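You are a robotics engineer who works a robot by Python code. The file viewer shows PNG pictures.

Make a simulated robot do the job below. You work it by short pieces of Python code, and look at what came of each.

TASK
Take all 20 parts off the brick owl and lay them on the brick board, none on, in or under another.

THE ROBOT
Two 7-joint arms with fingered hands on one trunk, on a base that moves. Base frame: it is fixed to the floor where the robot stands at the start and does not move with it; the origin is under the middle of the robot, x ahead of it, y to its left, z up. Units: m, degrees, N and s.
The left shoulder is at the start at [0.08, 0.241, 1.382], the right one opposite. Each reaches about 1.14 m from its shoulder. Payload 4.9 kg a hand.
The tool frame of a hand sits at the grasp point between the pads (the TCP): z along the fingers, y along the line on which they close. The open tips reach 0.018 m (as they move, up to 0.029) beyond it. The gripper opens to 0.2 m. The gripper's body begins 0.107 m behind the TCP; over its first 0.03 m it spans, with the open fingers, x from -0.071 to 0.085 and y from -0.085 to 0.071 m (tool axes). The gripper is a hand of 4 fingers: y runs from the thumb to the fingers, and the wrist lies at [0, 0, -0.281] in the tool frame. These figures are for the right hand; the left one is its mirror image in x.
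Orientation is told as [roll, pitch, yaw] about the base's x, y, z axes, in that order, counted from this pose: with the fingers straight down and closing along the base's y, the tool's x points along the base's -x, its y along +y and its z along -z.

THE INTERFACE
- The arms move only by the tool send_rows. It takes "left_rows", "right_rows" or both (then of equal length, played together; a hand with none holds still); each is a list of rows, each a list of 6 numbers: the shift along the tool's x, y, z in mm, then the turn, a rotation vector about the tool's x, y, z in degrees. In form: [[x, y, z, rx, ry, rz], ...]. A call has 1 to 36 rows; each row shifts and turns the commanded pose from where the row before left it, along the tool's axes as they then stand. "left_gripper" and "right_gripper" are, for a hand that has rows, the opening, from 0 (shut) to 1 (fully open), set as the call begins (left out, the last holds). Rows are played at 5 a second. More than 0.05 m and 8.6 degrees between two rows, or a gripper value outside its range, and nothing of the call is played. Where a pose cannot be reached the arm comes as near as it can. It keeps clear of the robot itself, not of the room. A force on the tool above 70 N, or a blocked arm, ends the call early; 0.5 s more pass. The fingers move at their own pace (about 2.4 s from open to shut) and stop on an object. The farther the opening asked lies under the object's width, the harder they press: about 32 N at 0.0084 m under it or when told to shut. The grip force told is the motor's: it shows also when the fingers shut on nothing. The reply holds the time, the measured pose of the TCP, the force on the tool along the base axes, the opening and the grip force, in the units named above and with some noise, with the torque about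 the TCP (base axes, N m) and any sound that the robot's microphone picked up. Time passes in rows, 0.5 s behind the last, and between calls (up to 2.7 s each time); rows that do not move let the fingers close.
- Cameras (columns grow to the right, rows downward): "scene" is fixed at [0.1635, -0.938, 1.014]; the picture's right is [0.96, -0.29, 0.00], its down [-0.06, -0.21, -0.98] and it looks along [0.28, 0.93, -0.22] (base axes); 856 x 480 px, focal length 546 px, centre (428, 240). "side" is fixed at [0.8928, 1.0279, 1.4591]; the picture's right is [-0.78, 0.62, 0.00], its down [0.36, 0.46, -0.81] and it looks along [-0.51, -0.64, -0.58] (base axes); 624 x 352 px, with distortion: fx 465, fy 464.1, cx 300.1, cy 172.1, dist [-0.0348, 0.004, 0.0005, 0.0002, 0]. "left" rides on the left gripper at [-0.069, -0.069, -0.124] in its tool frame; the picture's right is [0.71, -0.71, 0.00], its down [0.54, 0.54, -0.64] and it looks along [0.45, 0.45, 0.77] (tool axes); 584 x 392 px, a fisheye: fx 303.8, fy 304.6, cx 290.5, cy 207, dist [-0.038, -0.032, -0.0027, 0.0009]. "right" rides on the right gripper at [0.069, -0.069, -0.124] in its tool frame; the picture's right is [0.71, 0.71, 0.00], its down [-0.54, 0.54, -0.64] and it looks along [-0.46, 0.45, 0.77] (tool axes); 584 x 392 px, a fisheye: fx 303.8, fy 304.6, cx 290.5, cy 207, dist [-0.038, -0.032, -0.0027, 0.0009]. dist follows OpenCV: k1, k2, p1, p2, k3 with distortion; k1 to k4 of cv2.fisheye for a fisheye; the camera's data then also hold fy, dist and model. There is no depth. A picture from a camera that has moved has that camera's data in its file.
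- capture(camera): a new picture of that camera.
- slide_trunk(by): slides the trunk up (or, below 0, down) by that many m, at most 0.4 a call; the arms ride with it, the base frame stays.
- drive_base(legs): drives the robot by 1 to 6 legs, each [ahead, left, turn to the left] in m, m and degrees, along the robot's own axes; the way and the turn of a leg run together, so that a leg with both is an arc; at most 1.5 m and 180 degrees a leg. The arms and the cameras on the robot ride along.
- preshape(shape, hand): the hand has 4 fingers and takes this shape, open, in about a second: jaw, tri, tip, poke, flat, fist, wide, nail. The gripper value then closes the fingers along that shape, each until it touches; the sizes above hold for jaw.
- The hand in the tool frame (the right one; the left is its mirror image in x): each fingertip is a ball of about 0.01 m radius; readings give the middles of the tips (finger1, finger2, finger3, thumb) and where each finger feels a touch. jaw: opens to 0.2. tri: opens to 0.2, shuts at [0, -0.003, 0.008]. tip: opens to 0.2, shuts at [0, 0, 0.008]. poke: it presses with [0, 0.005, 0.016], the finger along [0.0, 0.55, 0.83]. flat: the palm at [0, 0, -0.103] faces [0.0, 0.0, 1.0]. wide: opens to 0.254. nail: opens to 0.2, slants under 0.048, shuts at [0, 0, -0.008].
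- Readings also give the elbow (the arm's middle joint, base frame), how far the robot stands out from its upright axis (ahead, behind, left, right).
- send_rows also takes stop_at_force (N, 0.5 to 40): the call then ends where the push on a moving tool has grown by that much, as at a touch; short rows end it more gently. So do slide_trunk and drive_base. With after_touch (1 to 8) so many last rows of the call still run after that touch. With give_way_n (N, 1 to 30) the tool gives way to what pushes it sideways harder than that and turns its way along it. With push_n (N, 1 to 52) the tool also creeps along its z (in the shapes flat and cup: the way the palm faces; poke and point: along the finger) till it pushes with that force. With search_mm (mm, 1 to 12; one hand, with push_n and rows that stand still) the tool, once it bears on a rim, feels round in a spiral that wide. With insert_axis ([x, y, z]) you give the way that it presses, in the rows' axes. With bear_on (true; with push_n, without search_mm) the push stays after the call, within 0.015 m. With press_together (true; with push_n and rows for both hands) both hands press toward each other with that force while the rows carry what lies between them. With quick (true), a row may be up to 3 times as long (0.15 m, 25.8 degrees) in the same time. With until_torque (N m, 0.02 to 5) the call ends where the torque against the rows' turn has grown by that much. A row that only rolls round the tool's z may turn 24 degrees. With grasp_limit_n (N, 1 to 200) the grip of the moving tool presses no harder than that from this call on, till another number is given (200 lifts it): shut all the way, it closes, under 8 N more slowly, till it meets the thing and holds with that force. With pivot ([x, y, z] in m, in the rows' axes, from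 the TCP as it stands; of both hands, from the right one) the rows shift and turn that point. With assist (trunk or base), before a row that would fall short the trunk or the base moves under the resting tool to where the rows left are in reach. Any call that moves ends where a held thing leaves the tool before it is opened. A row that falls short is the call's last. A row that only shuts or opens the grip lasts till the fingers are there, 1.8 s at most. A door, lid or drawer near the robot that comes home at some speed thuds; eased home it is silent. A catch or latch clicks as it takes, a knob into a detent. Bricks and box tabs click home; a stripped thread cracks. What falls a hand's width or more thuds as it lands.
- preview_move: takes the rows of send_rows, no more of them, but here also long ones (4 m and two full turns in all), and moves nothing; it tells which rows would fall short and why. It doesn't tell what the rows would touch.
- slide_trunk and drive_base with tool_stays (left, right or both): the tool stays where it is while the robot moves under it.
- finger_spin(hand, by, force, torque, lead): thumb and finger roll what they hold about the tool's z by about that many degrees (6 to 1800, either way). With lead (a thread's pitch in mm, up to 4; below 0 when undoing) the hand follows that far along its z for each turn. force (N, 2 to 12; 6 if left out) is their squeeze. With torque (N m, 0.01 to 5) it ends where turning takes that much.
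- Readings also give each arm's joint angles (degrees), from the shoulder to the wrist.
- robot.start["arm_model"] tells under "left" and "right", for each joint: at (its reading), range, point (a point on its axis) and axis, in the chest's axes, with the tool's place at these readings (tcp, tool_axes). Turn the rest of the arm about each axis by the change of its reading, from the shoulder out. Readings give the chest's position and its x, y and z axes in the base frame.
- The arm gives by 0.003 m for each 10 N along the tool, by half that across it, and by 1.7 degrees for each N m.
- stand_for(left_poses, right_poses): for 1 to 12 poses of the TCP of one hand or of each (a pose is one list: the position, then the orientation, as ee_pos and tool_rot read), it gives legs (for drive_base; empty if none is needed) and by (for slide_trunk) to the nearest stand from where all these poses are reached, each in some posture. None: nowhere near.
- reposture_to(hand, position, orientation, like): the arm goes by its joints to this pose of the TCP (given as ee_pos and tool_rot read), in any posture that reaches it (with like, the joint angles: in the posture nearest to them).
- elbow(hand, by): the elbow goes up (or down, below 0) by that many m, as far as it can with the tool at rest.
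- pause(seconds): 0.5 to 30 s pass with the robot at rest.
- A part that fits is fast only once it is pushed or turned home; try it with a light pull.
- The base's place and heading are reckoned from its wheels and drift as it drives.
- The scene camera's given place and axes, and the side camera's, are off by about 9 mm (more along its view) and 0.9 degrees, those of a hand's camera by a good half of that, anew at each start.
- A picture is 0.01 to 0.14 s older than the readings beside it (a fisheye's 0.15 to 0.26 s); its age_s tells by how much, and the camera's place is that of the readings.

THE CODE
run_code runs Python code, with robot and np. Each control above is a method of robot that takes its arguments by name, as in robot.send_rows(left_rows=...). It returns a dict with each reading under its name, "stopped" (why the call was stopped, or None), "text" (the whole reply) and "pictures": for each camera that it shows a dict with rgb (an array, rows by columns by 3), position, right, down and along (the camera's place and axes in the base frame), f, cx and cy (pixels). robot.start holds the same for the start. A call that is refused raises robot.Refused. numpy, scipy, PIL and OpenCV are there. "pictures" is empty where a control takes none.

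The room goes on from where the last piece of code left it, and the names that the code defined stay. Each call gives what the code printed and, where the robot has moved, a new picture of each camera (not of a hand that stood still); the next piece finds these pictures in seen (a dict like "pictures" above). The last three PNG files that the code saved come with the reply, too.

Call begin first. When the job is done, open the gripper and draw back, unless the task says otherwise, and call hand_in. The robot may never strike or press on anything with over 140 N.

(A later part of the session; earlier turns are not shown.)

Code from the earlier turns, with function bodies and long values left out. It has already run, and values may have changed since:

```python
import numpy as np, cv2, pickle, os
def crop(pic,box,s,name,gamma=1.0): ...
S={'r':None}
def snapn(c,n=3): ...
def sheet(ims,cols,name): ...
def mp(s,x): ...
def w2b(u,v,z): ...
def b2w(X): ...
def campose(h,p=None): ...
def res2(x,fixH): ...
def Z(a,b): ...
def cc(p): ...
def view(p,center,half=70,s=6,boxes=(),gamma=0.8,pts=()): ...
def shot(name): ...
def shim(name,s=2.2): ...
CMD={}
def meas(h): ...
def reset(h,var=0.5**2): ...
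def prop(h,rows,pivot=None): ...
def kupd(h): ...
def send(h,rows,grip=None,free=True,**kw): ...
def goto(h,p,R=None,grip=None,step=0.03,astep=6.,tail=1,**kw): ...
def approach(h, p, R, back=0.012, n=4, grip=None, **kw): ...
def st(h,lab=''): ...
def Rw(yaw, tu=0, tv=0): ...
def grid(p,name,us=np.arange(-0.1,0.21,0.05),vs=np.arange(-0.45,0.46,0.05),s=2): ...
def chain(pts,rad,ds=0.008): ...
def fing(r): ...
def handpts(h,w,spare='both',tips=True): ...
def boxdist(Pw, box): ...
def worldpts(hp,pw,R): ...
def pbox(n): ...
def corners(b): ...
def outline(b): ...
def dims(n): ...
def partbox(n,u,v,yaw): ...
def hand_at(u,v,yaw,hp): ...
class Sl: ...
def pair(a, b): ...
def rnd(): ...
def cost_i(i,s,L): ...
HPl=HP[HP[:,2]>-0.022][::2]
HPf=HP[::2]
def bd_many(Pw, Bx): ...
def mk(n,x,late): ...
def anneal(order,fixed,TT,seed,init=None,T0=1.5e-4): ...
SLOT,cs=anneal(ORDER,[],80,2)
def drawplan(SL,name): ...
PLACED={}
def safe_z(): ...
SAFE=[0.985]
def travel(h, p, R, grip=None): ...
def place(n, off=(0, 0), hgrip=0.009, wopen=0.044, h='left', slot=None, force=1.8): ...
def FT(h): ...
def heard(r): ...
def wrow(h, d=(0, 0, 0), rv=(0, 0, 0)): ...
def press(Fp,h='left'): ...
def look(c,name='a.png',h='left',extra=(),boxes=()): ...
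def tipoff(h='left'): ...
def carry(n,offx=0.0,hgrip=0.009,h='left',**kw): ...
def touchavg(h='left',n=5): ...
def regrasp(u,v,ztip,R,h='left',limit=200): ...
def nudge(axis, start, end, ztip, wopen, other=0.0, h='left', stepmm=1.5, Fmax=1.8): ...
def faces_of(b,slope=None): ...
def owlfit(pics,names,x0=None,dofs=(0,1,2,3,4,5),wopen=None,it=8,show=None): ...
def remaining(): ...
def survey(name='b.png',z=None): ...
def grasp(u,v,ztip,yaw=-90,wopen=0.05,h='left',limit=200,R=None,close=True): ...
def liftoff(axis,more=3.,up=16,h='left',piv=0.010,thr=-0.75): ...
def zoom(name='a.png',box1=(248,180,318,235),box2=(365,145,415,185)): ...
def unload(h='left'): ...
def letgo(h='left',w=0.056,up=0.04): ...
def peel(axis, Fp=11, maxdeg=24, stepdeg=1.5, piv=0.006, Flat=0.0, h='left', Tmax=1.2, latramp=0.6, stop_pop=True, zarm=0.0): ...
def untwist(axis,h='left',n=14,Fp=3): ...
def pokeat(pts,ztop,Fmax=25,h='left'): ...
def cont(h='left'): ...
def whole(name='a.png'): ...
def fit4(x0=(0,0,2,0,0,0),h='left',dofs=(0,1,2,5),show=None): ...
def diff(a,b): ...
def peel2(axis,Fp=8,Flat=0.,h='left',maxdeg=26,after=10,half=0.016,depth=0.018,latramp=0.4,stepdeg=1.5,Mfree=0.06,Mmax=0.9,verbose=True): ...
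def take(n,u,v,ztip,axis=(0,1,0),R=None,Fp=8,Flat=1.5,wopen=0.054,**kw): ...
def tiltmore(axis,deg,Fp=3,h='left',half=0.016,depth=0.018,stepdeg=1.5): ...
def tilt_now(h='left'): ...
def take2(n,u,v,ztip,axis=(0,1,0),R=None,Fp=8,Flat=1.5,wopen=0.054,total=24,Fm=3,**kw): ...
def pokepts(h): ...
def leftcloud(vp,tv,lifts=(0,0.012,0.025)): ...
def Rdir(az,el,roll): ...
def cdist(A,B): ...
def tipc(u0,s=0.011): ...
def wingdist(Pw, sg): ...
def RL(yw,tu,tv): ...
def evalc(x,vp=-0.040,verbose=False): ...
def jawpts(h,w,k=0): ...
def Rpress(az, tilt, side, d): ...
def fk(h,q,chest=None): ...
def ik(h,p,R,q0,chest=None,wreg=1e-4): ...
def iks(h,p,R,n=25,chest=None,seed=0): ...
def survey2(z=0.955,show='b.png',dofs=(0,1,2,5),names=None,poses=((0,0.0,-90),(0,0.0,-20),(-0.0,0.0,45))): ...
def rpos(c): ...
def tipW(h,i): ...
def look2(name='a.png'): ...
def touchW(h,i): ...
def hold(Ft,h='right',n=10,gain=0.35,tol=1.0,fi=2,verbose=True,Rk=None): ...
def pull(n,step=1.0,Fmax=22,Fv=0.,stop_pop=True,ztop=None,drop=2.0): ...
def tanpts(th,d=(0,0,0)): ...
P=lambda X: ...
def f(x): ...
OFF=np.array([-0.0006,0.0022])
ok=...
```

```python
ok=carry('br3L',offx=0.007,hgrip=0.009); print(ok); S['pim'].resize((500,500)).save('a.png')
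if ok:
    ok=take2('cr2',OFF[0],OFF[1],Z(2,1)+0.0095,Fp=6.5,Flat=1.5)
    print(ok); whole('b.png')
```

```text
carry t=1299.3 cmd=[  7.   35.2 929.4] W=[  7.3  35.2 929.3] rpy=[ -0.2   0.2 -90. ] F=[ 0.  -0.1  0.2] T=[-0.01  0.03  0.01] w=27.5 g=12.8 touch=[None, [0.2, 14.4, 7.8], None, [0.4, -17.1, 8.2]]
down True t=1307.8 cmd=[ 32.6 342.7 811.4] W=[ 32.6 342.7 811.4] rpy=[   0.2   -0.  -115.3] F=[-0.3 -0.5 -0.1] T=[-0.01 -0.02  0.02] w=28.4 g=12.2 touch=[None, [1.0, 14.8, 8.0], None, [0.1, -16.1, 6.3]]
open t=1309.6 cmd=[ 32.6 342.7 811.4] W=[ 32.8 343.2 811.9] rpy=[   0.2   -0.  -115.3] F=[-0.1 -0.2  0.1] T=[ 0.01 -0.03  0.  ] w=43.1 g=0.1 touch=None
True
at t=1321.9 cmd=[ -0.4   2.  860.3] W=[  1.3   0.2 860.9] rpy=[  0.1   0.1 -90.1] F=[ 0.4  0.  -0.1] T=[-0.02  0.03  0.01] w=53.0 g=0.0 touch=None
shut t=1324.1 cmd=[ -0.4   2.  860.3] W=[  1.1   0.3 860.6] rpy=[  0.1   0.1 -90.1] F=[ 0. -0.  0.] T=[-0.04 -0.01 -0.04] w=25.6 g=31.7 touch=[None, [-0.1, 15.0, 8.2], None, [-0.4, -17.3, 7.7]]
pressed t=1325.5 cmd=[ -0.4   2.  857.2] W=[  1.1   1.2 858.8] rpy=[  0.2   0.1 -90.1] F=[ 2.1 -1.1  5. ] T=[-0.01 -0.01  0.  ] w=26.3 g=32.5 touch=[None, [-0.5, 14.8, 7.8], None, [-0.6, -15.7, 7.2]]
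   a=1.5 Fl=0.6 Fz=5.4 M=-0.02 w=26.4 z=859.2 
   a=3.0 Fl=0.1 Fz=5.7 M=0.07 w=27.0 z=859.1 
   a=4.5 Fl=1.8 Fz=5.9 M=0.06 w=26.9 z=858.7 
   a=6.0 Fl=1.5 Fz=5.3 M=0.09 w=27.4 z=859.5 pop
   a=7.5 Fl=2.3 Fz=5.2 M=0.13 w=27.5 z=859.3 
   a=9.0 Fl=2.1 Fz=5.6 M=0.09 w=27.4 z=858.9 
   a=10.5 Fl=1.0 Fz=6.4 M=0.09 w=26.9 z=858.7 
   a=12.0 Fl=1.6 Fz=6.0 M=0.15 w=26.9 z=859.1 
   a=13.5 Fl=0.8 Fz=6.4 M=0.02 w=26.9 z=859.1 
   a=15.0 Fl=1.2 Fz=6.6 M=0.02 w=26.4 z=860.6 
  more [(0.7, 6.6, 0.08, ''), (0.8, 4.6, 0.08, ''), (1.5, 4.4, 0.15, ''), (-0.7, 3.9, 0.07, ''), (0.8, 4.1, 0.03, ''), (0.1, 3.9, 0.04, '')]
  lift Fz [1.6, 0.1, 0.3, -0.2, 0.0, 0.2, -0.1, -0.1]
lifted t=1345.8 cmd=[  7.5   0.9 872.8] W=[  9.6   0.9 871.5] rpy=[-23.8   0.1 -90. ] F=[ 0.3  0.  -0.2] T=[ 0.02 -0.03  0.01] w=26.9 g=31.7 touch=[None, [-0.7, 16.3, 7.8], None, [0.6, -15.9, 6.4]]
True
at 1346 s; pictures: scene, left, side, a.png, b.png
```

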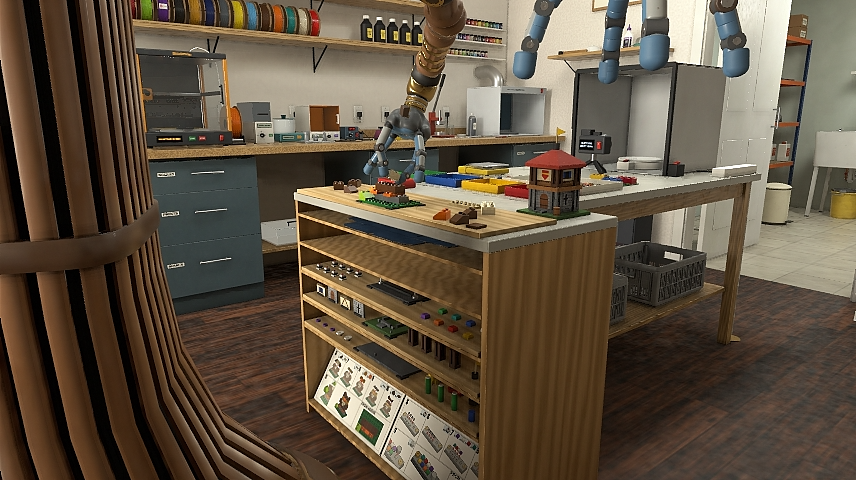

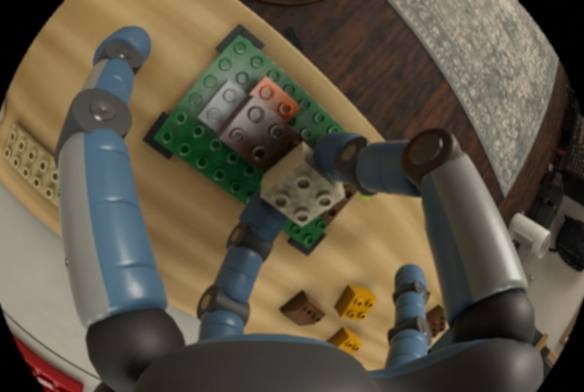

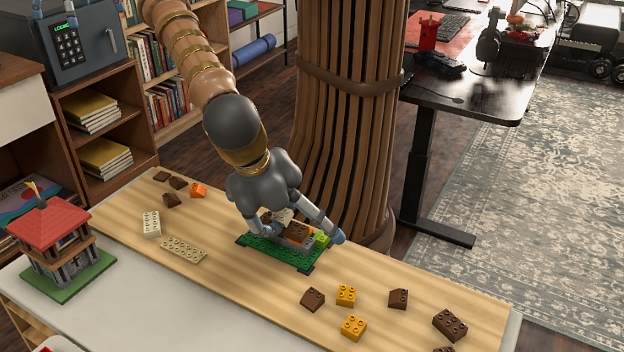

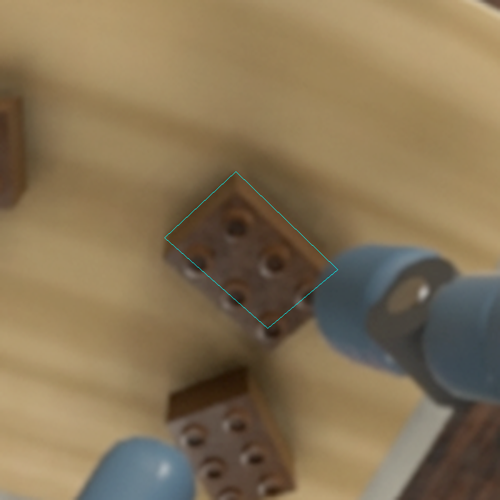

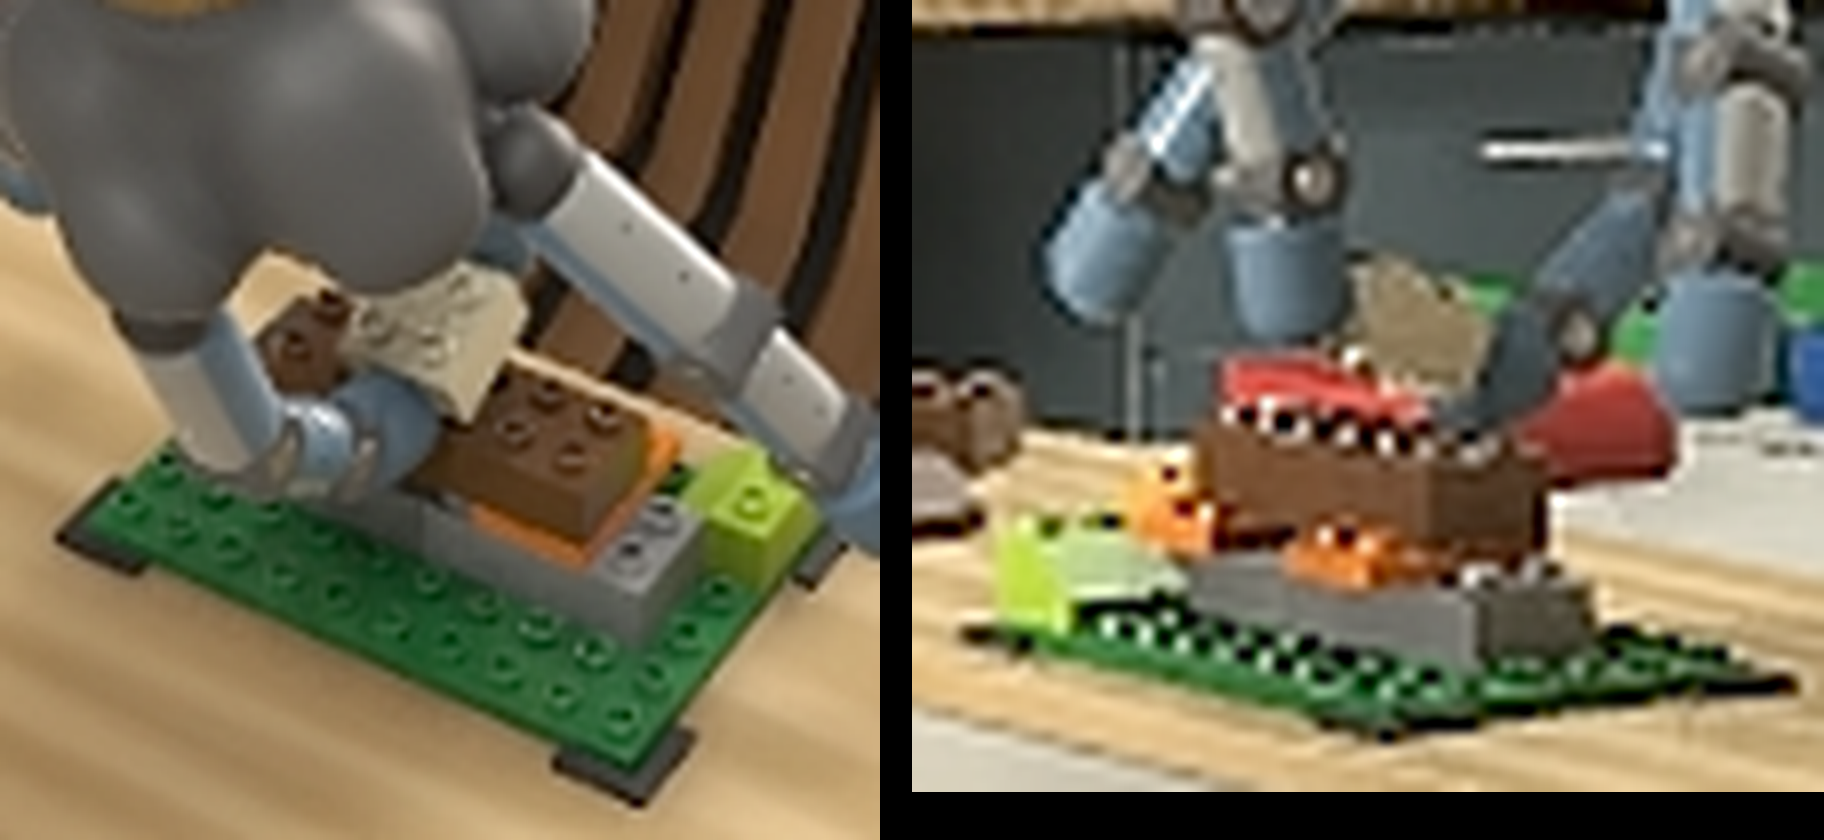

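```python
ok=carry('cr2',offx=0.001,hgrip=0.0095); print(ok); S['pim'].resize((500,500)).save('a.png')
if ok:
    SAFE[0]=0.91
    if grasp(0,0.0015,Z(1,1)+0.009,wopen=0.054):
        press(4)
        peel2((0,1,0),Fp=5,Flat=6.5,latramp=0.3,maxdeg=18,after=1.5)
        st('left'); whole('b.png')
```

```text
carry t=1349.5 cmd=[  7.9   0.8 929.8] W=[  8.5   0.5 929.4] rpy=[ -0.1   0.1 -90. ] F=[-0.  -0.2  0.1] T=[ 0.01 -0.   -0.02] w=26.0 g=12.8 touch=[None, [-0.1, 14.0, 7.9], None, [-0.3, -18.0, 8.1]]
down True t=1360.2 cmd=[-28.2 379.6 812.6] W=[-28.2 379.6 812.6] rpy=[ 0.2 -0.1 20. ] F=[-0.5  0.7 -0.1] T=[-0.02 -0.02  0.01] w=25.9 g=11.6 touch=[None, [0.0, 16.3, 7.8], None, [-0.4, -16.2, 7.5]]
open t=1362.0 cmd=[-28.2 379.6 812.6] W=[-28.  380.2 811.5] rpy=[ 0.1 -0.1 20.1] F=[-0.  -0.2 -0.2] T=[-0.01  0.    0.01] w=43.6 g=0.1 touch=None
True
at t=1375.3 cmd=[  0.1   1.5 840.6] W=[  1.2   1.5 840.5] rpy=[ -0.1  -0.1 -89.8] F=[-0.2  0.8 -0.3] T=[-0.03  0.01  0.02] w=53.3 g=0.0 touch=None
shut t=1377.5 cmd=[  0.1   1.5 840.6] W=[  1.    1.6 840.4] rpy=[ -0.1  -0.1 -89.8] F=[0.  0.3 0.2] T=[-0.01  0.   -0.02] w=28.1 g=31.8 touch=[None, [0.1, 15.6, 7.5], None, [-0.2, -15.6, 7.0]]
pressed t=1379.6 cmd=[  0.1   1.5 836.6] W=[  1.4   0.9 838.3] rpy=[ -0.   -0.2 -89.9] F=[-0.   1.5  5.6] T=[ 0.01 -0.04 -0.01] w=28.2 g=32.0 touch=[None, [-0.2, 15.4, 6.6], None, [-0.1, -16.1, 6.3]]
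   a=1.5 Fl=2.1 Fz=3.0 M=0.02 w=28.1 z=838.9 
   a=3.0 Fl=2.7 Fz=5.2 M=0.09 w=27.8 z=839.0 
   a=4.5 Fl=2.1 Fz=4.3 M=0.18 w=28.0 z=839.6 
   a=6.0 Fl=3.9 Fz=4.6 M=0.16 w=28.1 z=839.4 
   a=7.5 Fl=5.1 Fz=4.4 M=0.19 w=28.5 z=838.9 
   a=9.0 Fl=6.8 Fz=3.8 M=0.21 w=28.7 z=838.5 
   a=10.5 Fl=7.4 Fz=4.6 M=0.20 w=29.2 z=838.9 pop
   a=12.0 Fl=6.3 Fz=4.1 M=0.26 w=29.1 z=838.0 
 t=1385.2 cmd=[ -1.1   1.8 836.3] W=[  1.8   0.6 838. ] rpy=[-10.9   0.1 -90. ] F=[ 6.3 -1.2  4.1] T=[-0.01 -0.44  0.  ] w=29.1 g=32.1 touch=[None, [-0.2, 15.3, 6.7], None, [-0.1, -16.5, 7.8]]
at 1385 s; pictures: scene, left, side, a.png, b.png
```

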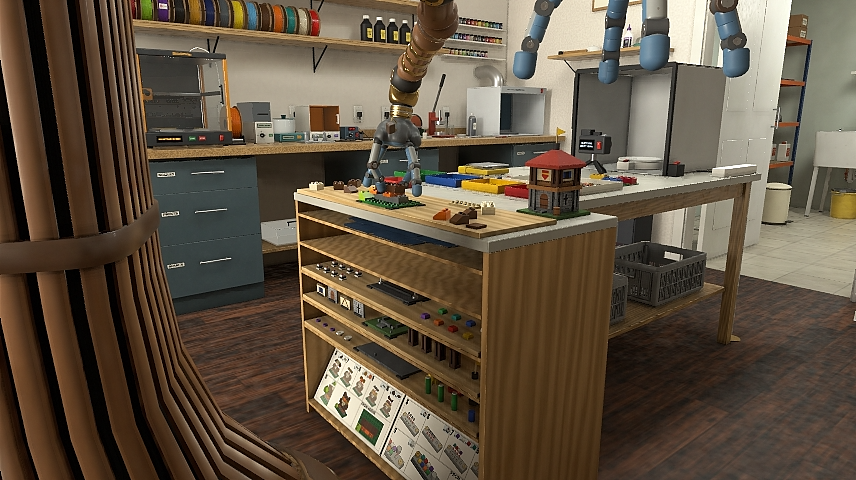

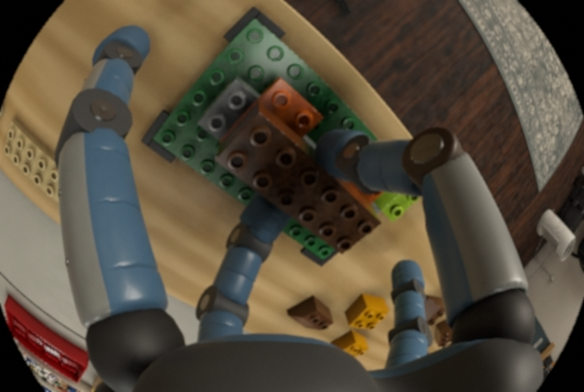

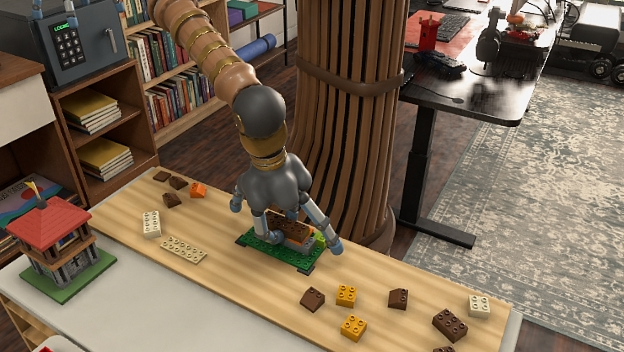

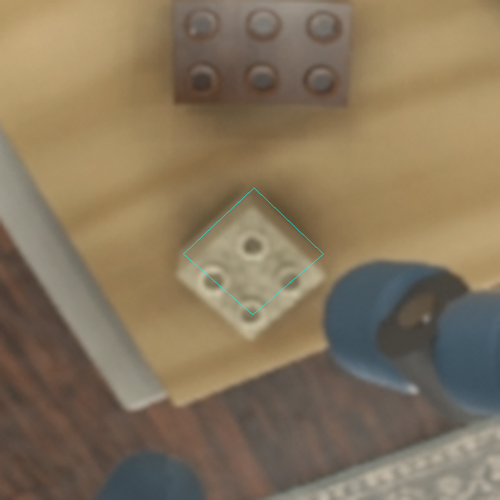

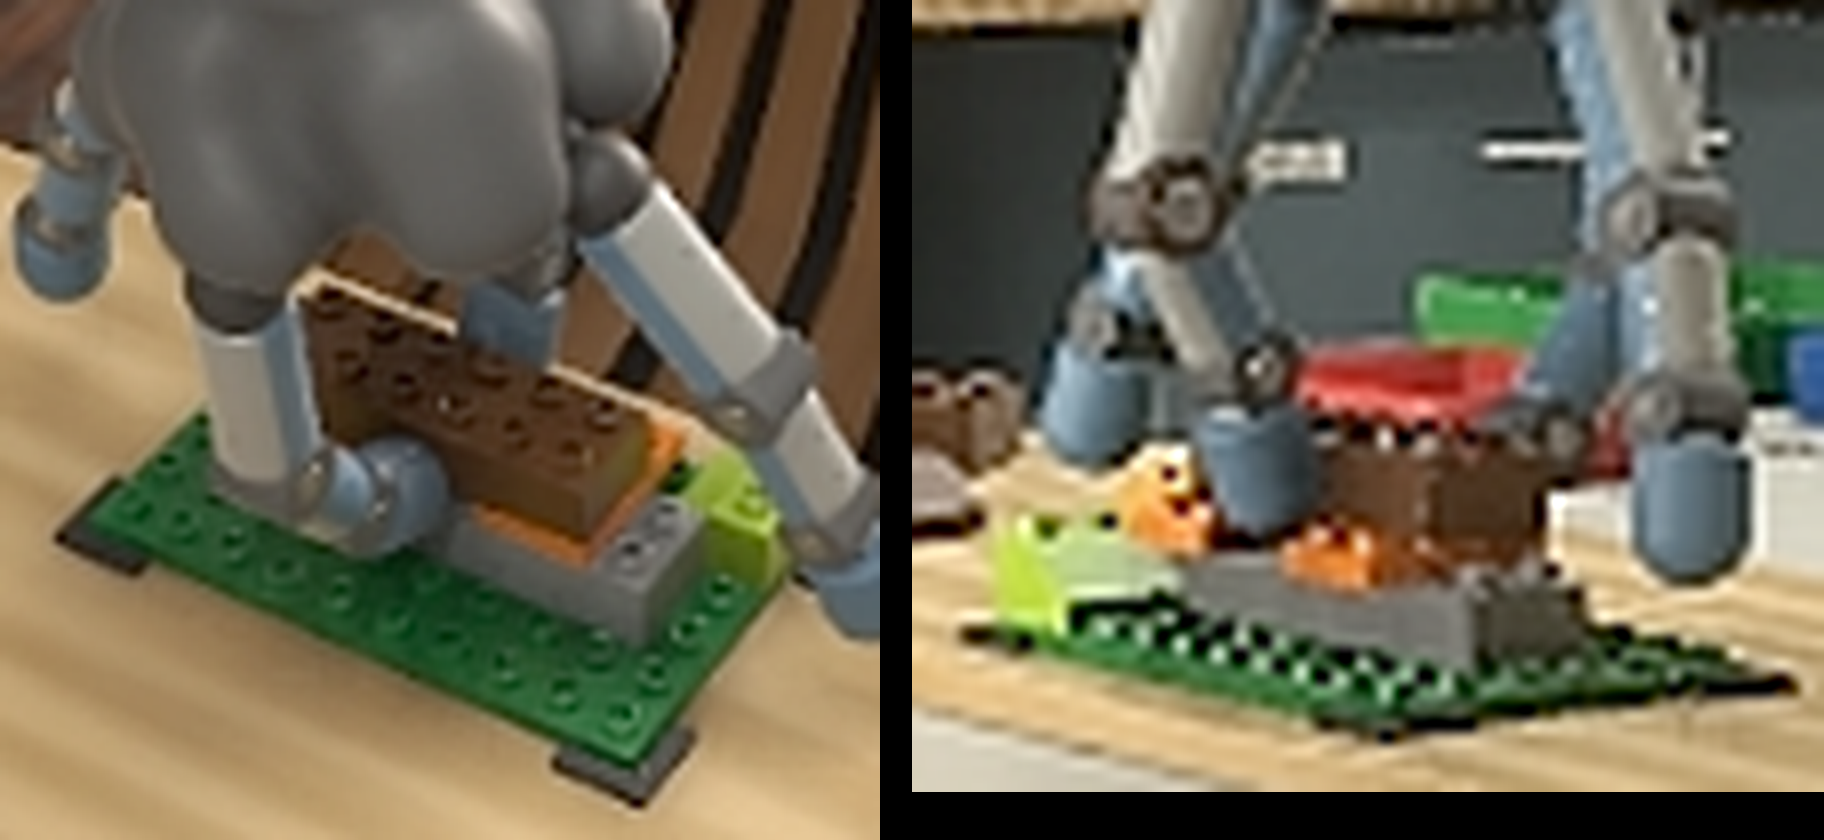

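```python
peel2((0,1,0),Fp=5,Flat=6.5,latramp=0.3,maxdeg=3,after=9)
st('left'); s2=snapn('scene',4); s1=snapn('side',4); q=snapn('left',3)
sheet([crop(s2,(352,170,422,215),12,None),crop(s1,(270,210,340,255),12,None),view(q,w2b(-0.02,-0.02,0.826),50,5.4)],3,'a.png')
```

```text
a=1.5 Fl=5.6 Fz=6.2 M=0.22 w=29.2 z=838.3 
   a=3.0 Fl=7.5 Fz=4.9 M=0.27 w=29.2 z=839.9 
 t=1386.6 cmd=[ -0.9   1.6 836.5] W=[  2.9   0.5 839.9] rpy=[-14.    0.1 -90.2] F=[ 7.5 -0.4  4.9] T=[-0.02 -0.48  0.05] w=29.2 g=32.1 touch=[None, [0.0, 14.1, 7.2], None, [0.7, -17.7, 6.9]]
at 1387 s; pictures: scene, left, side
```

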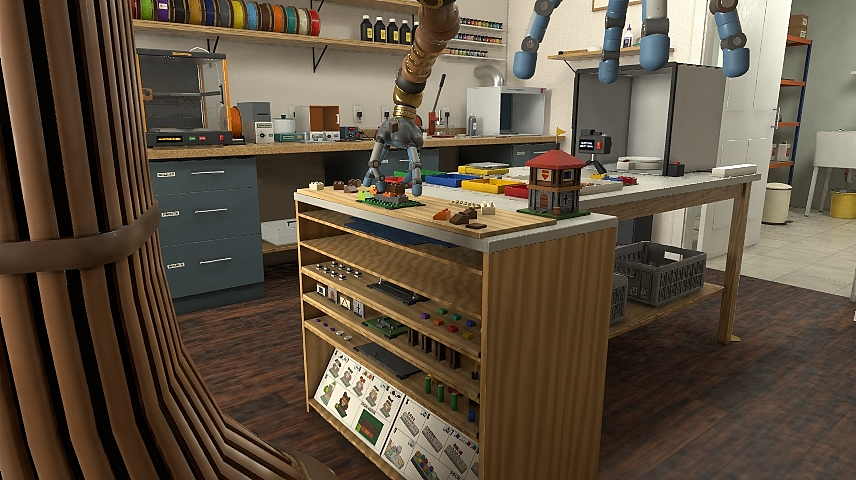

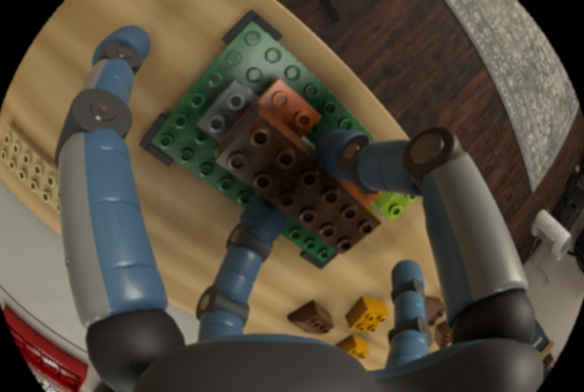

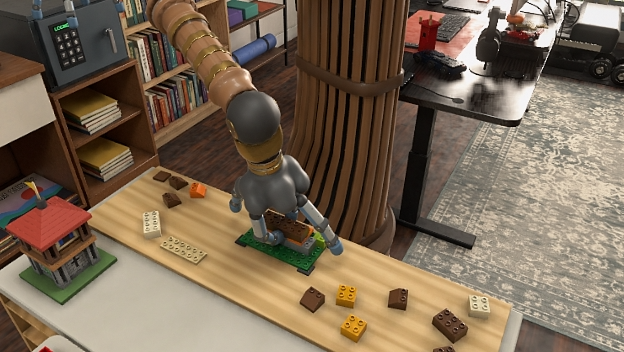

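```python
im=sheet([crop(s2,(352,170,422,215),12,None),crop(s1,(270,210,340,255),12,None),view(q,w2b(-0.02,-0.02,0.826),50,5.4)],2,'c1.png'); print(im.size)
```

```text
(1680, 1080)
at 1387 s; pictures: c1.png
```

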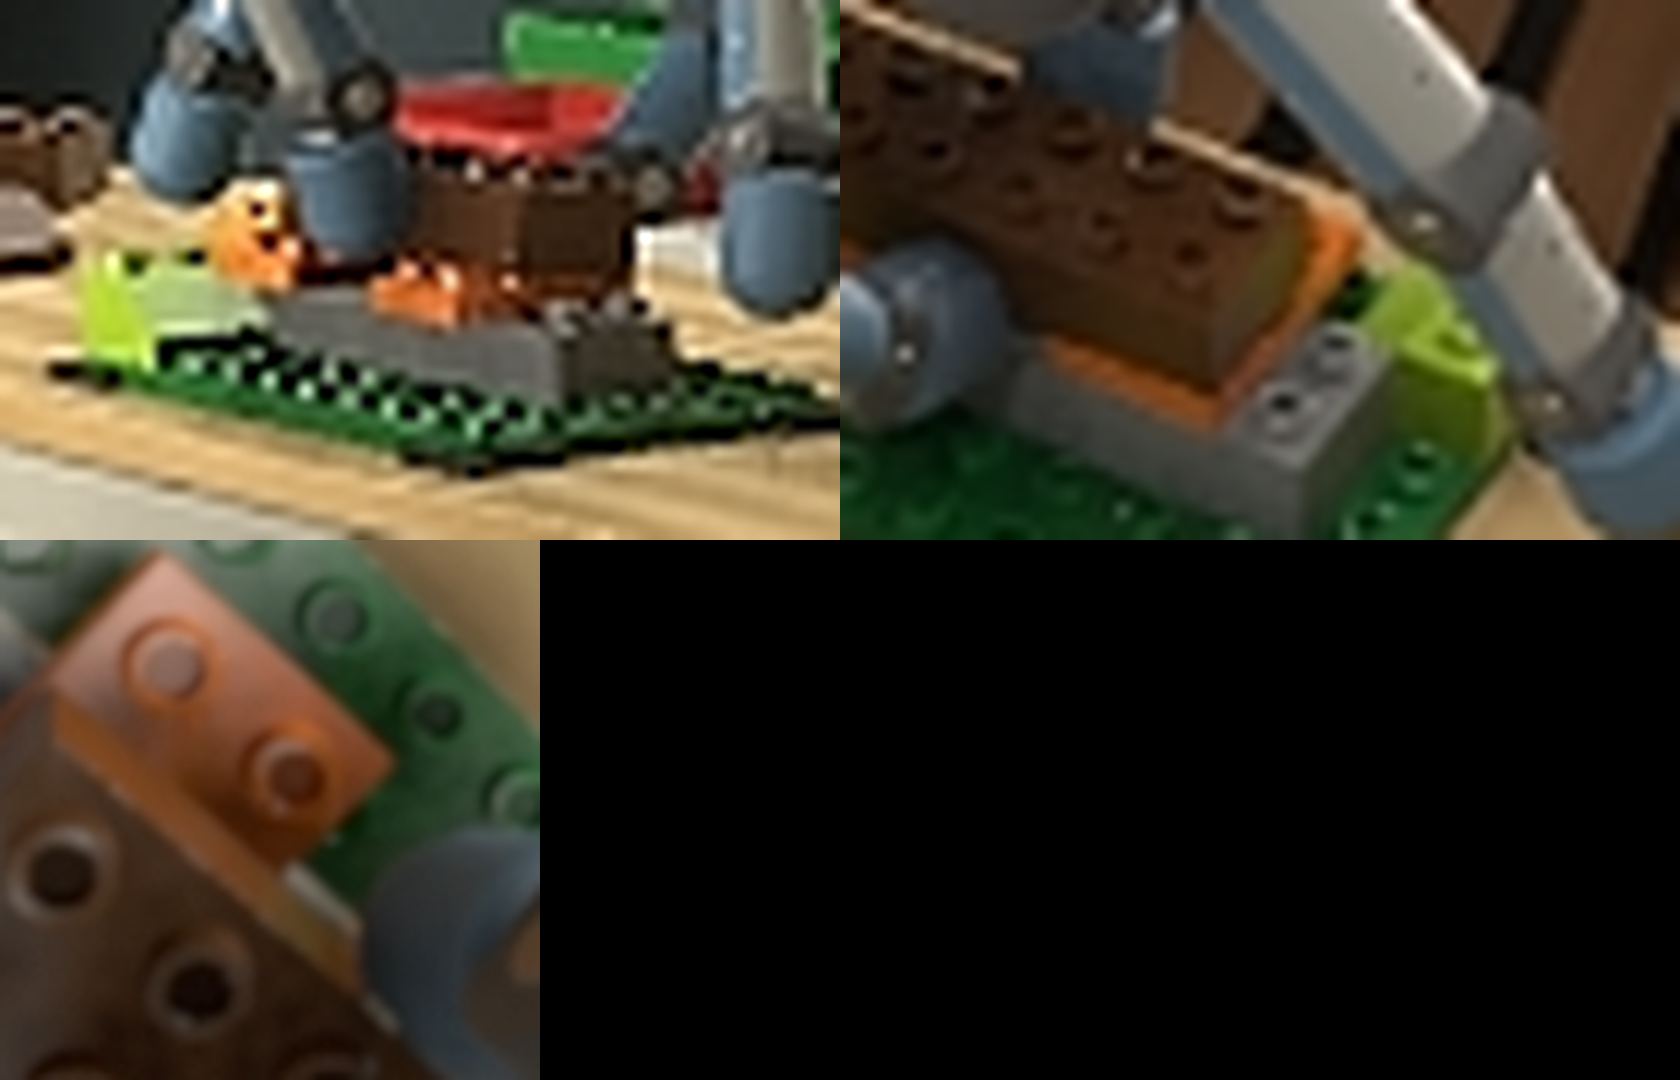

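```python
peel2((0,1,0),Fp=5,Flat=5,latramp=0.4,maxdeg=4.5,after=9)
tiltmore((0,1,0),26-tilt_now(),Fp=3)
ok=liftoff((0,1,0),more=0,up=24); print(ok); whole('b.png')
```

```text
a=1.5 Fl=7.2 Fz=7.0 M=0.09 w=28.7 z=840.2 
   a=3.0 Fl=4.9 Fz=7.9 M=0.03 w=28.7 z=839.9 
   a=4.5 Fl=4.5 Fz=7.0 M=0.04 w=28.5 z=840.9 pop
  more [(2.7, 7.3, 0.24, ''), (2.4, 5.2, 0.3, ''), (2.8, 5.6, 0.1, ''), (2.6, 5.7, 0.08, '')]
  lift Fz [3.3, 0.4, 0.1, 0.3, -0.3, -0.1, -0.0, 0.0]
lifted t=1400.4 cmd=[  5.5   1.3 853.4] W=[  5.7   1.3 853.9] rpy=[-25.3   0.1 -90.1] F=[ 0.1 -0.1  0. ] T=[0.01 0.01 0.02] w=27.9 g=31.7 touch=[None, [0.1, 16.1, 8.5], None, [-0.1, -16.3, 6.8]]
True
at 1400 s; pictures: scene, left, side, b.png
```

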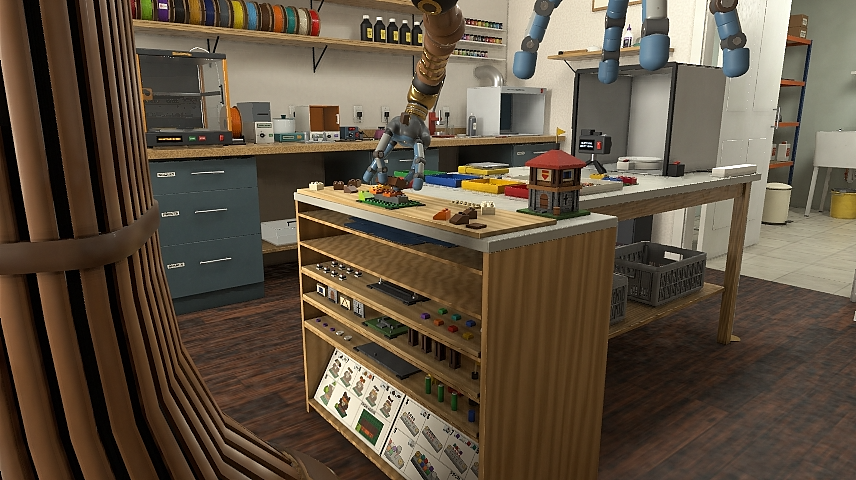

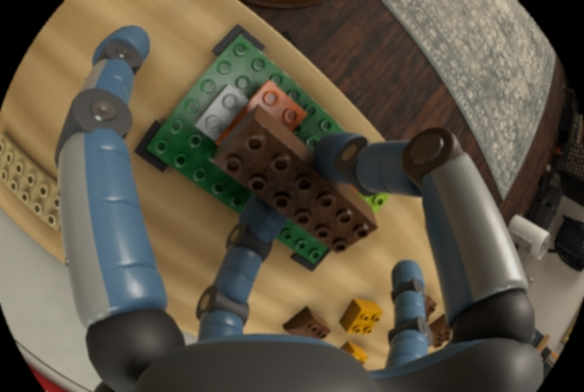

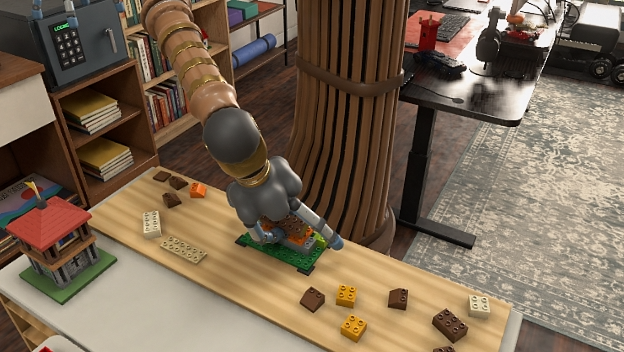

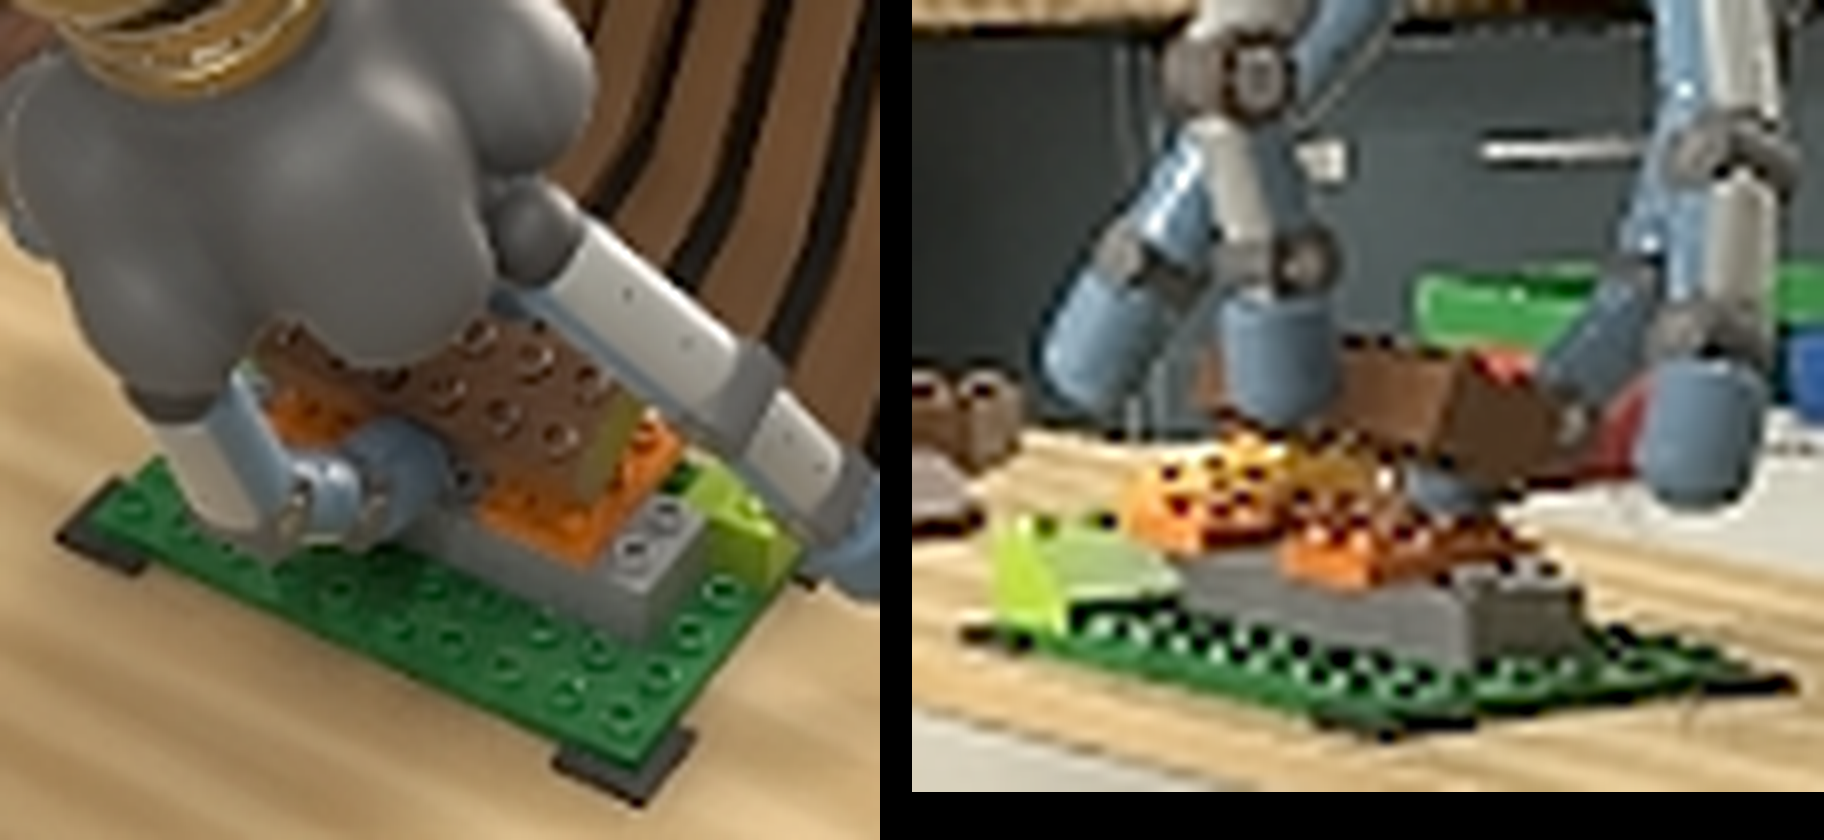

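```python
ok=carry('br6',offx=0.0,hgrip=0.009); print(ok); S['pim'].resize((500,500)).save('a.png')
if ok:
    goto('left',np.r_[CMD['left']['p'][:2],0.91],step=0.03); send('left',[[0]*6]*3,grip=0.6)
    x=survey2(z=0.90,show=None)
```

```text
carry t=1404.5 cmd=[  5.1   1.4 910. ] W=[  4.6   0.9 909.6] rpy=[ -0.    0.1 -90.2] F=[-0.  -0.2  0.3] T=[-0.01  0.    0.02] w=28.3 g=12.7 touch=[None, [0.1, 13.7, 8.0], None, [0.0, -17.6, 8.0]]
down True t=1413.3 cmd=[  85.1 -349.5  810.7] W=[  85.1 -349.5  810.7] rpy=[  0.2   0.2 -67. ] F=[ 1.4 -0.1  1.3] T=[-0.01 -0.04  0.02] w=27.8 g=11.4 touch=[None, [0.5, 15.5, 10.3], None, [-0.4, -16.0, 6.7]]
open t=1415.2 cmd=[  85.1 -349.5  810.7] W=[  85.  -349.5  810.4] rpy=[  0.1   0.2 -67. ] F=[-0.   0.1  1. ] T=[-0.01 -0.03 -0.01] w=45.4 g=0.1 touch=None
True
owl [-0.97  1.61 -0.52  0.    0.   -0.1 ]
at 1430 s; pictures: scene, left, side, a.png
```

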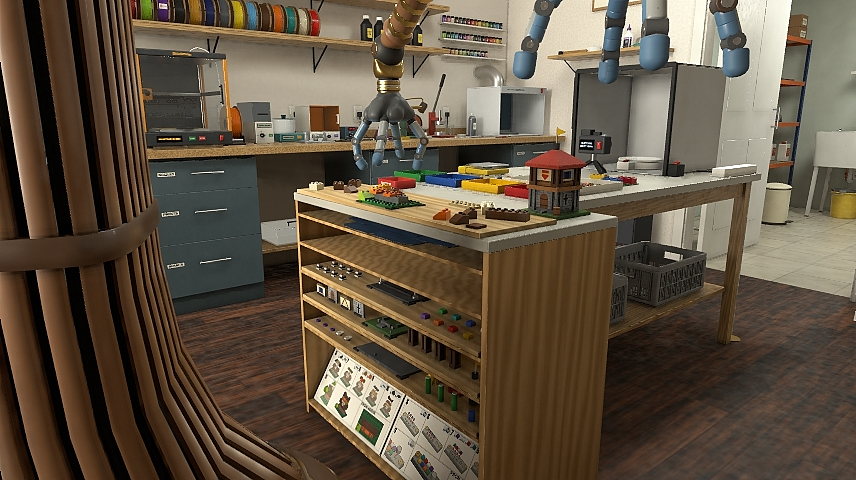

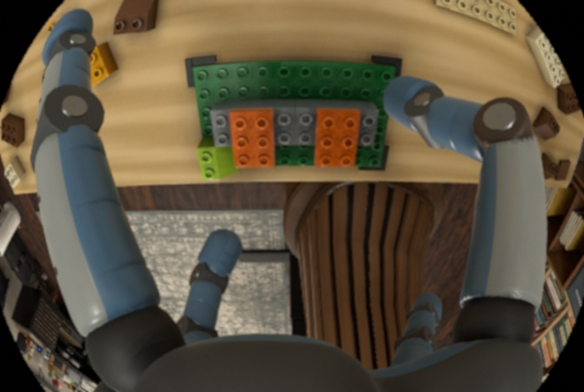

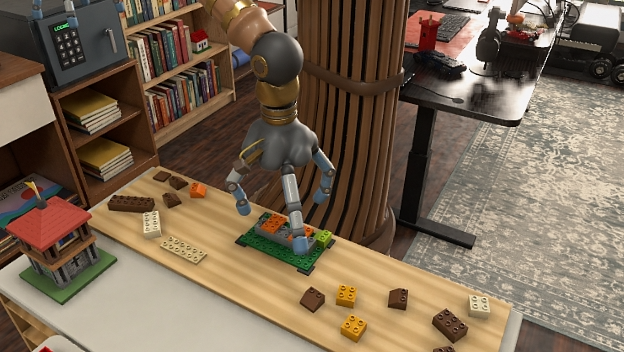

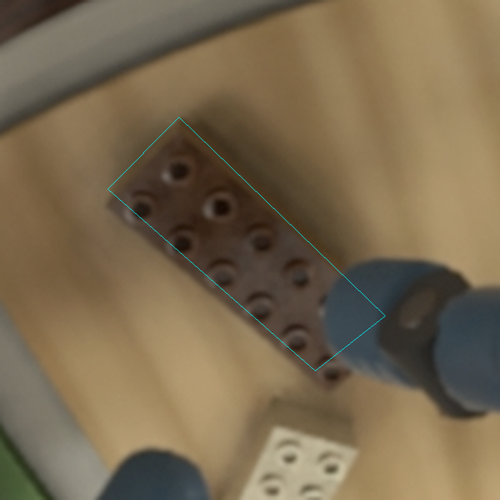

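```python
print({n:dims(n) for n in ('footR','greyR','lime','dark')}, partbox('footR',0,0,0)); print(HPl.shape,HPf.shape, HPl[:,1].max(), np.abs(HPl[(np.abs(HPl[:,0])<0.001)&(HPl[:,2]>0.005),1]))
_dims0=dims
def dims(n):
    d=_dims0(n)
    return (d[1],d[0])+tuple(d[2:]) if n.startswith('foot') else d
print(partbox('footR',0,0,0))
_mk0=mk; HPl0=HPl.copy()
HPl1=HPl0.copy(); m=(np.abs(HPl1[:,0])<0.001); HPl1[m,1]+=np.sign(HPl1[m,1])*0.009
def mk(n,x,late):
    global HPl
    HPl=HPl1 if n.startswith('foot') else HPl0
    return _mk0(n,x,late)
ORDER3=['footR','footL','greyR','greyL','lime','dark']; fixed=[(n,PLACED[n]) for n in PLACED]; best=None
for seed in (1,2,3):
    SL,cs=anneal(ORDER3,fixed,8,seed,init=SLOT,T0=2e-5); print(np.round(cs,1))
    if best is None or (cs**2).sum()<best[0]: best=((cs**2).sum(),SL)
for n in ORDER3: print(n,np.round(best[1][n],3))
drawplan(best[1],'plan.png')
```

```text
{'footR': (0.048, np.float64(0.006399999999999961)), 'greyR': (0.064, np.float64(0.019199999999999995)), 'lime': (0.032, np.float64(0.019199999999999995)), 'dark': (0.096, np.float64(0.006399999999999961))} (0, 0, 0, 0.024, 0.016, 0.7945, np.float64(0.8049))
(20, 4) (94, 4) 0.05569166666666667 []
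(0, 0, 0, np.float64(0.0031999999999999806), 0.016, 0.7945, 0.8465)
[0.  0.3 4.1 0.  0.  0. ]
[0.  0.3 4.1 0.  0.  0. ]
[0.1 0.  4.1 0.2 0.  0. ]
footR [ 0.03  -0.37  26.364]
footL [ 0.07  -0.181 -7.919]
greyR [ 0.111 -0.037 41.049]
greyL [   0.01    -0.188 -134.522]
lime [  -0.022    0.185 -121.78 ]
dark [-0.     0.275 15.047]
at 1430 s; pictures: plan.png
```

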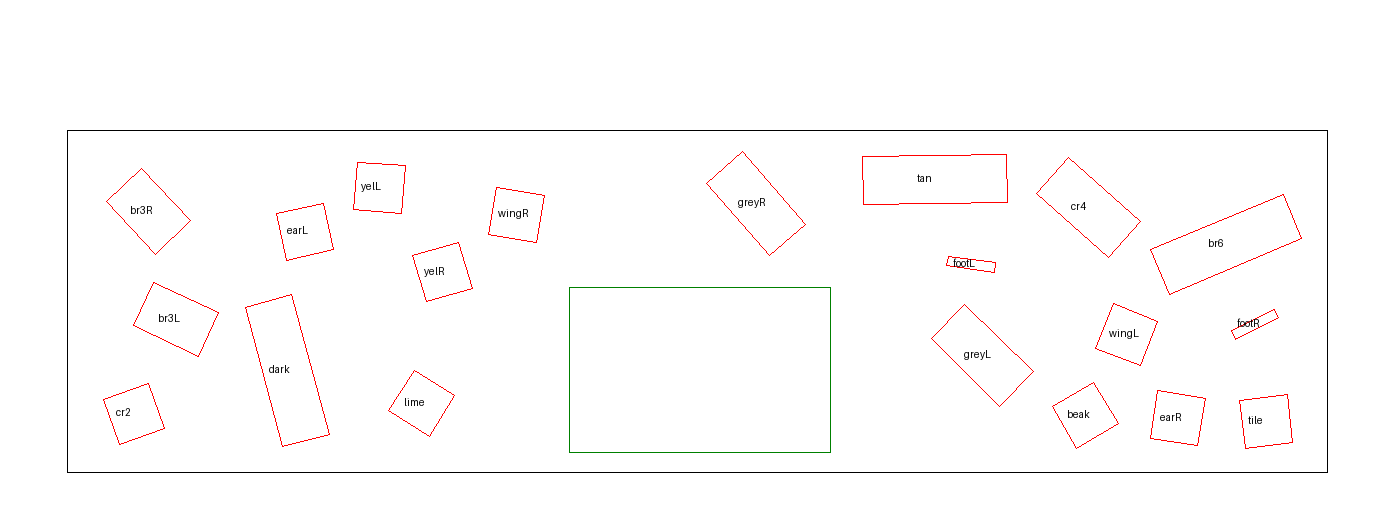

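```python
dims=_dims0
_partbox0=partbox
def partbox(n,u,v,yaw):
    b=list(_partbox0(n,u,v,yaw))
    if n.startswith('foot'): b[3],b[4]=0.016,0.024
    return tuple(b)
print(HPl0)
def lowpts(w): 
    h=handpts('left',w); return h[h[:,2]>-0.03]
HPa,HPb=lowpts(0.044),lowpts(0.058); n_=min(len(HPa),len(HPb)); print(len(HPa),len(HPb))
def pad(h,n): return np.vstack([h,np.repeat(h[-1:],n-len(h),0)])
n_=max(len(HPa),len(HPb)); HPl0,HPl1=pad(HPa,n_),pad(HPb,n_)
best=None
for seed in (1,2,3):
    SL,cs=anneal(ORDER3,fixed,8,seed,init=SLOT,T0=3e-5); print(np.round(cs,1))
    if best is None or (cs**2).sum()<best[0]: best=((cs**2).sum(),SL)
for n in ORDER3: print(n,np.round(best[1][n],3))
drawplan(best[1],'plan.png')
```

```text
[[ 0.      0.0557 -0.022   0.0115]
 [ 0.      0.0483 -0.0104  0.0115]
 [ 0.      0.0442 -0.0058  0.0115]
 [ 0.      0.0361  0.0034  0.0115]
 [ 0.142   0.     -0.0175  0.012 ]
 [ 0.111   0.     -0.018   0.012 ]
 [ 0.1123  0.     -0.012   0.012 ]
 [ 0.1148  0.      0.      0.012 ]
 [ 0.1237  0.     -0.0183  0.012 ]
 [ 0.1293  0.     -0.0067  0.012 ]
 [ 0.     -0.0557 -0.022   0.0115]
 [ 0.     -0.0483 -0.0104  0.0115]
 [ 0.     -0.0442 -0.0058  0.0115]
 [ 0.     -0.0361  0.0034  0.0115]
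 [-0.142   0.     -0.0175  0.012 ]
 [-0.111   0.     -0.018   0.012 ]
 [-0.1123  0.     -0.012   0.012 ]
 [-0.1148  0.      0.      0.012 ]
 [-0.1237  0.     -0.0183  0.012 ]
 [-0.1293  0.     -0.0067  0.012 ]]
52 52
[0.  0.  4.1 0.  0.  0. ]
[0.  0.  4.1 0.  0.  0. ]
[0.  0.  4.4 0.  0.  0. ]
footR [ 0.027 -0.368 22.59 ]
footL [ 0.069 -0.189 -4.298]
greyR [ 0.111 -0.038 41.396]
greyL [-0.015 -0.18  37.007]
lime [-0.002  0.165 -0.058]
dark [ 0.004  0.272 16.813]
at 1430 s; pictures: plan.png
```

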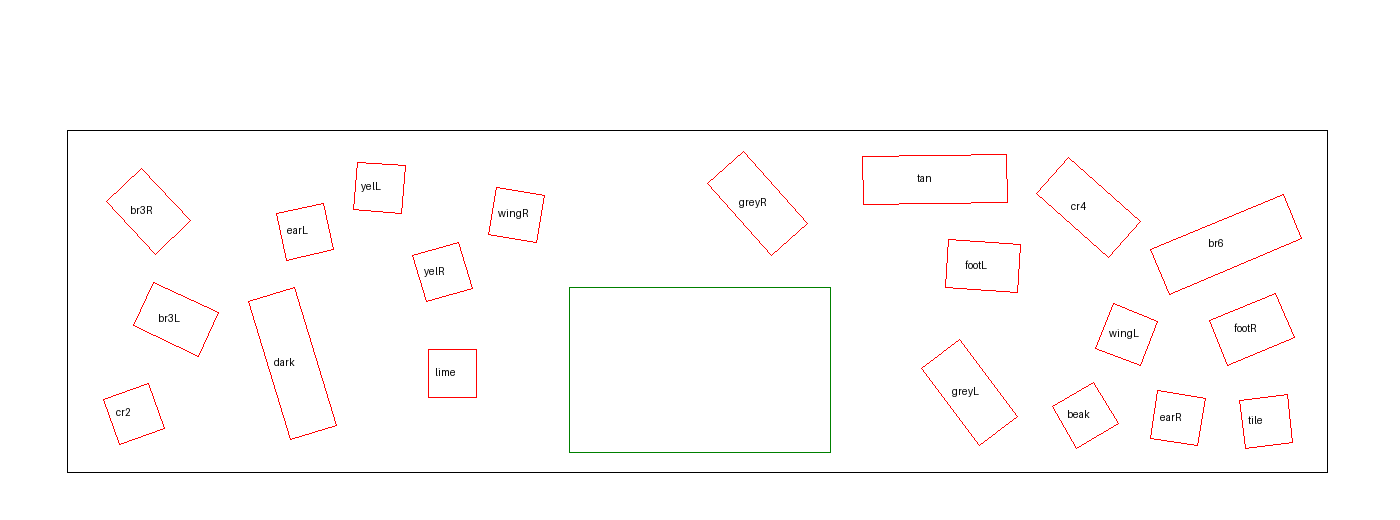

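```python
SLOT.update({n:best[1][n] for n in ORDER3}); OFF=np.array([-0.0008,0.0016]); SAFE[0]=0.895
if grasp(-0.008+OFF[0],-0.029+OFF[1],Z(1,0)+0.0018,R=RL(-2,-2,0),wopen=0.066,limit=20):
    print(touchW('left',1),touchW('left',3))
    press(4.5)
    d=peel2((0,1,0),Fp=5,Flat=1.5,half=0.024,depth=0.010,Mfree=0.045,maxdeg=21,after=9); print(d,tilt_now())
    st('left'); whole('b.png')
```

```text
at t=1440.4 cmd=[ -9.1 -27.5 827. ] W=[ -9.8 -28.  827.4] rpy=[  2.   -0.1 -92.1] F=[0.2 0.2 0.1] T=[-0.    0.02  0.  ] w=66.9 g=0.1 touch=None
shut t=1442.5 cmd=[ -9.1 -27.5 827. ] W=[-10.  -27.9 827.2] rpy=[  2.   -0.1 -92. ] F=[-0.3  0.  -0.1] T=[0.04 0.03 0.02] w=44.5 g=19.8 touch=[None, [0.0, 26.6, 6.7], None, [-0.8, -21.5, 7.8]]
[ 16.8 -28.9 821.4] [-31.2 -28.  818.6]
pressed t=1444.5 cmd=[ -9.1 -27.5 824.1] W=[-10.3 -28.  825.9] rpy=[  2.1  -0.1 -92. ] F=[ 1.2 -0.8  4.3] T=[ 0.03 -0.04 -0.03] w=45.3 g=19.5 touch=[None, [-0.3, 26.0, 7.5], None, [-0.1, -21.6, 7.6]]
   a=1.5 Fl=2.0 Fz=4.3 M=-0.01 w=44.8 z=825.8 
   a=3.0 Fl=0.8 Fz=5.3 M=0.04 w=45.4 z=826.6 
   a=4.5 Fl=0.9 Fz=4.2 M=0.11 w=45.0 z=826.6 
   a=6.0 Fl=-0.4 Fz=3.5 M=0.17 w=45.0 z=826.4 pop
   a=7.5 Fl=0.9 Fz=5.2 M=0.11 w=45.0 z=826.6 
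   a=9.0 Fl=-0.4 Fz=3.8 M=0.19 w=44.8 z=826.5 
   a=10.5 Fl=-0.4 Fz=4.1 M=0.19 w=44.7 z=826.3 
   a=12.0 Fl=-0.1 Fz=4.8 M=0.22 w=44.8 z=826.5 
   a=13.5 Fl=0.6 Fz=5.2 M=0.20 w=45.1 z=827.6 
   a=15.0 Fl=-0.6 Fz=7.2 M=0.22 w=45.3 z=827.4 
False 13.00167533380978
 t=1451.7 cmd=[ -7.5 -28.2 825.8] W=[ -7.6 -26.9 827.4] rpy=[-12.5  -0.4 -91.8] F=[-0.6 -0.1  7.2] T=[-0.05 -0.39  0.05] w=45.3 g=19.9 touch=[None, [0.5, 24.6, 7.0], None, [-0.3, -23.1, 7.4]]
at 1452 s; pictures: scene, left, side, b.png
```

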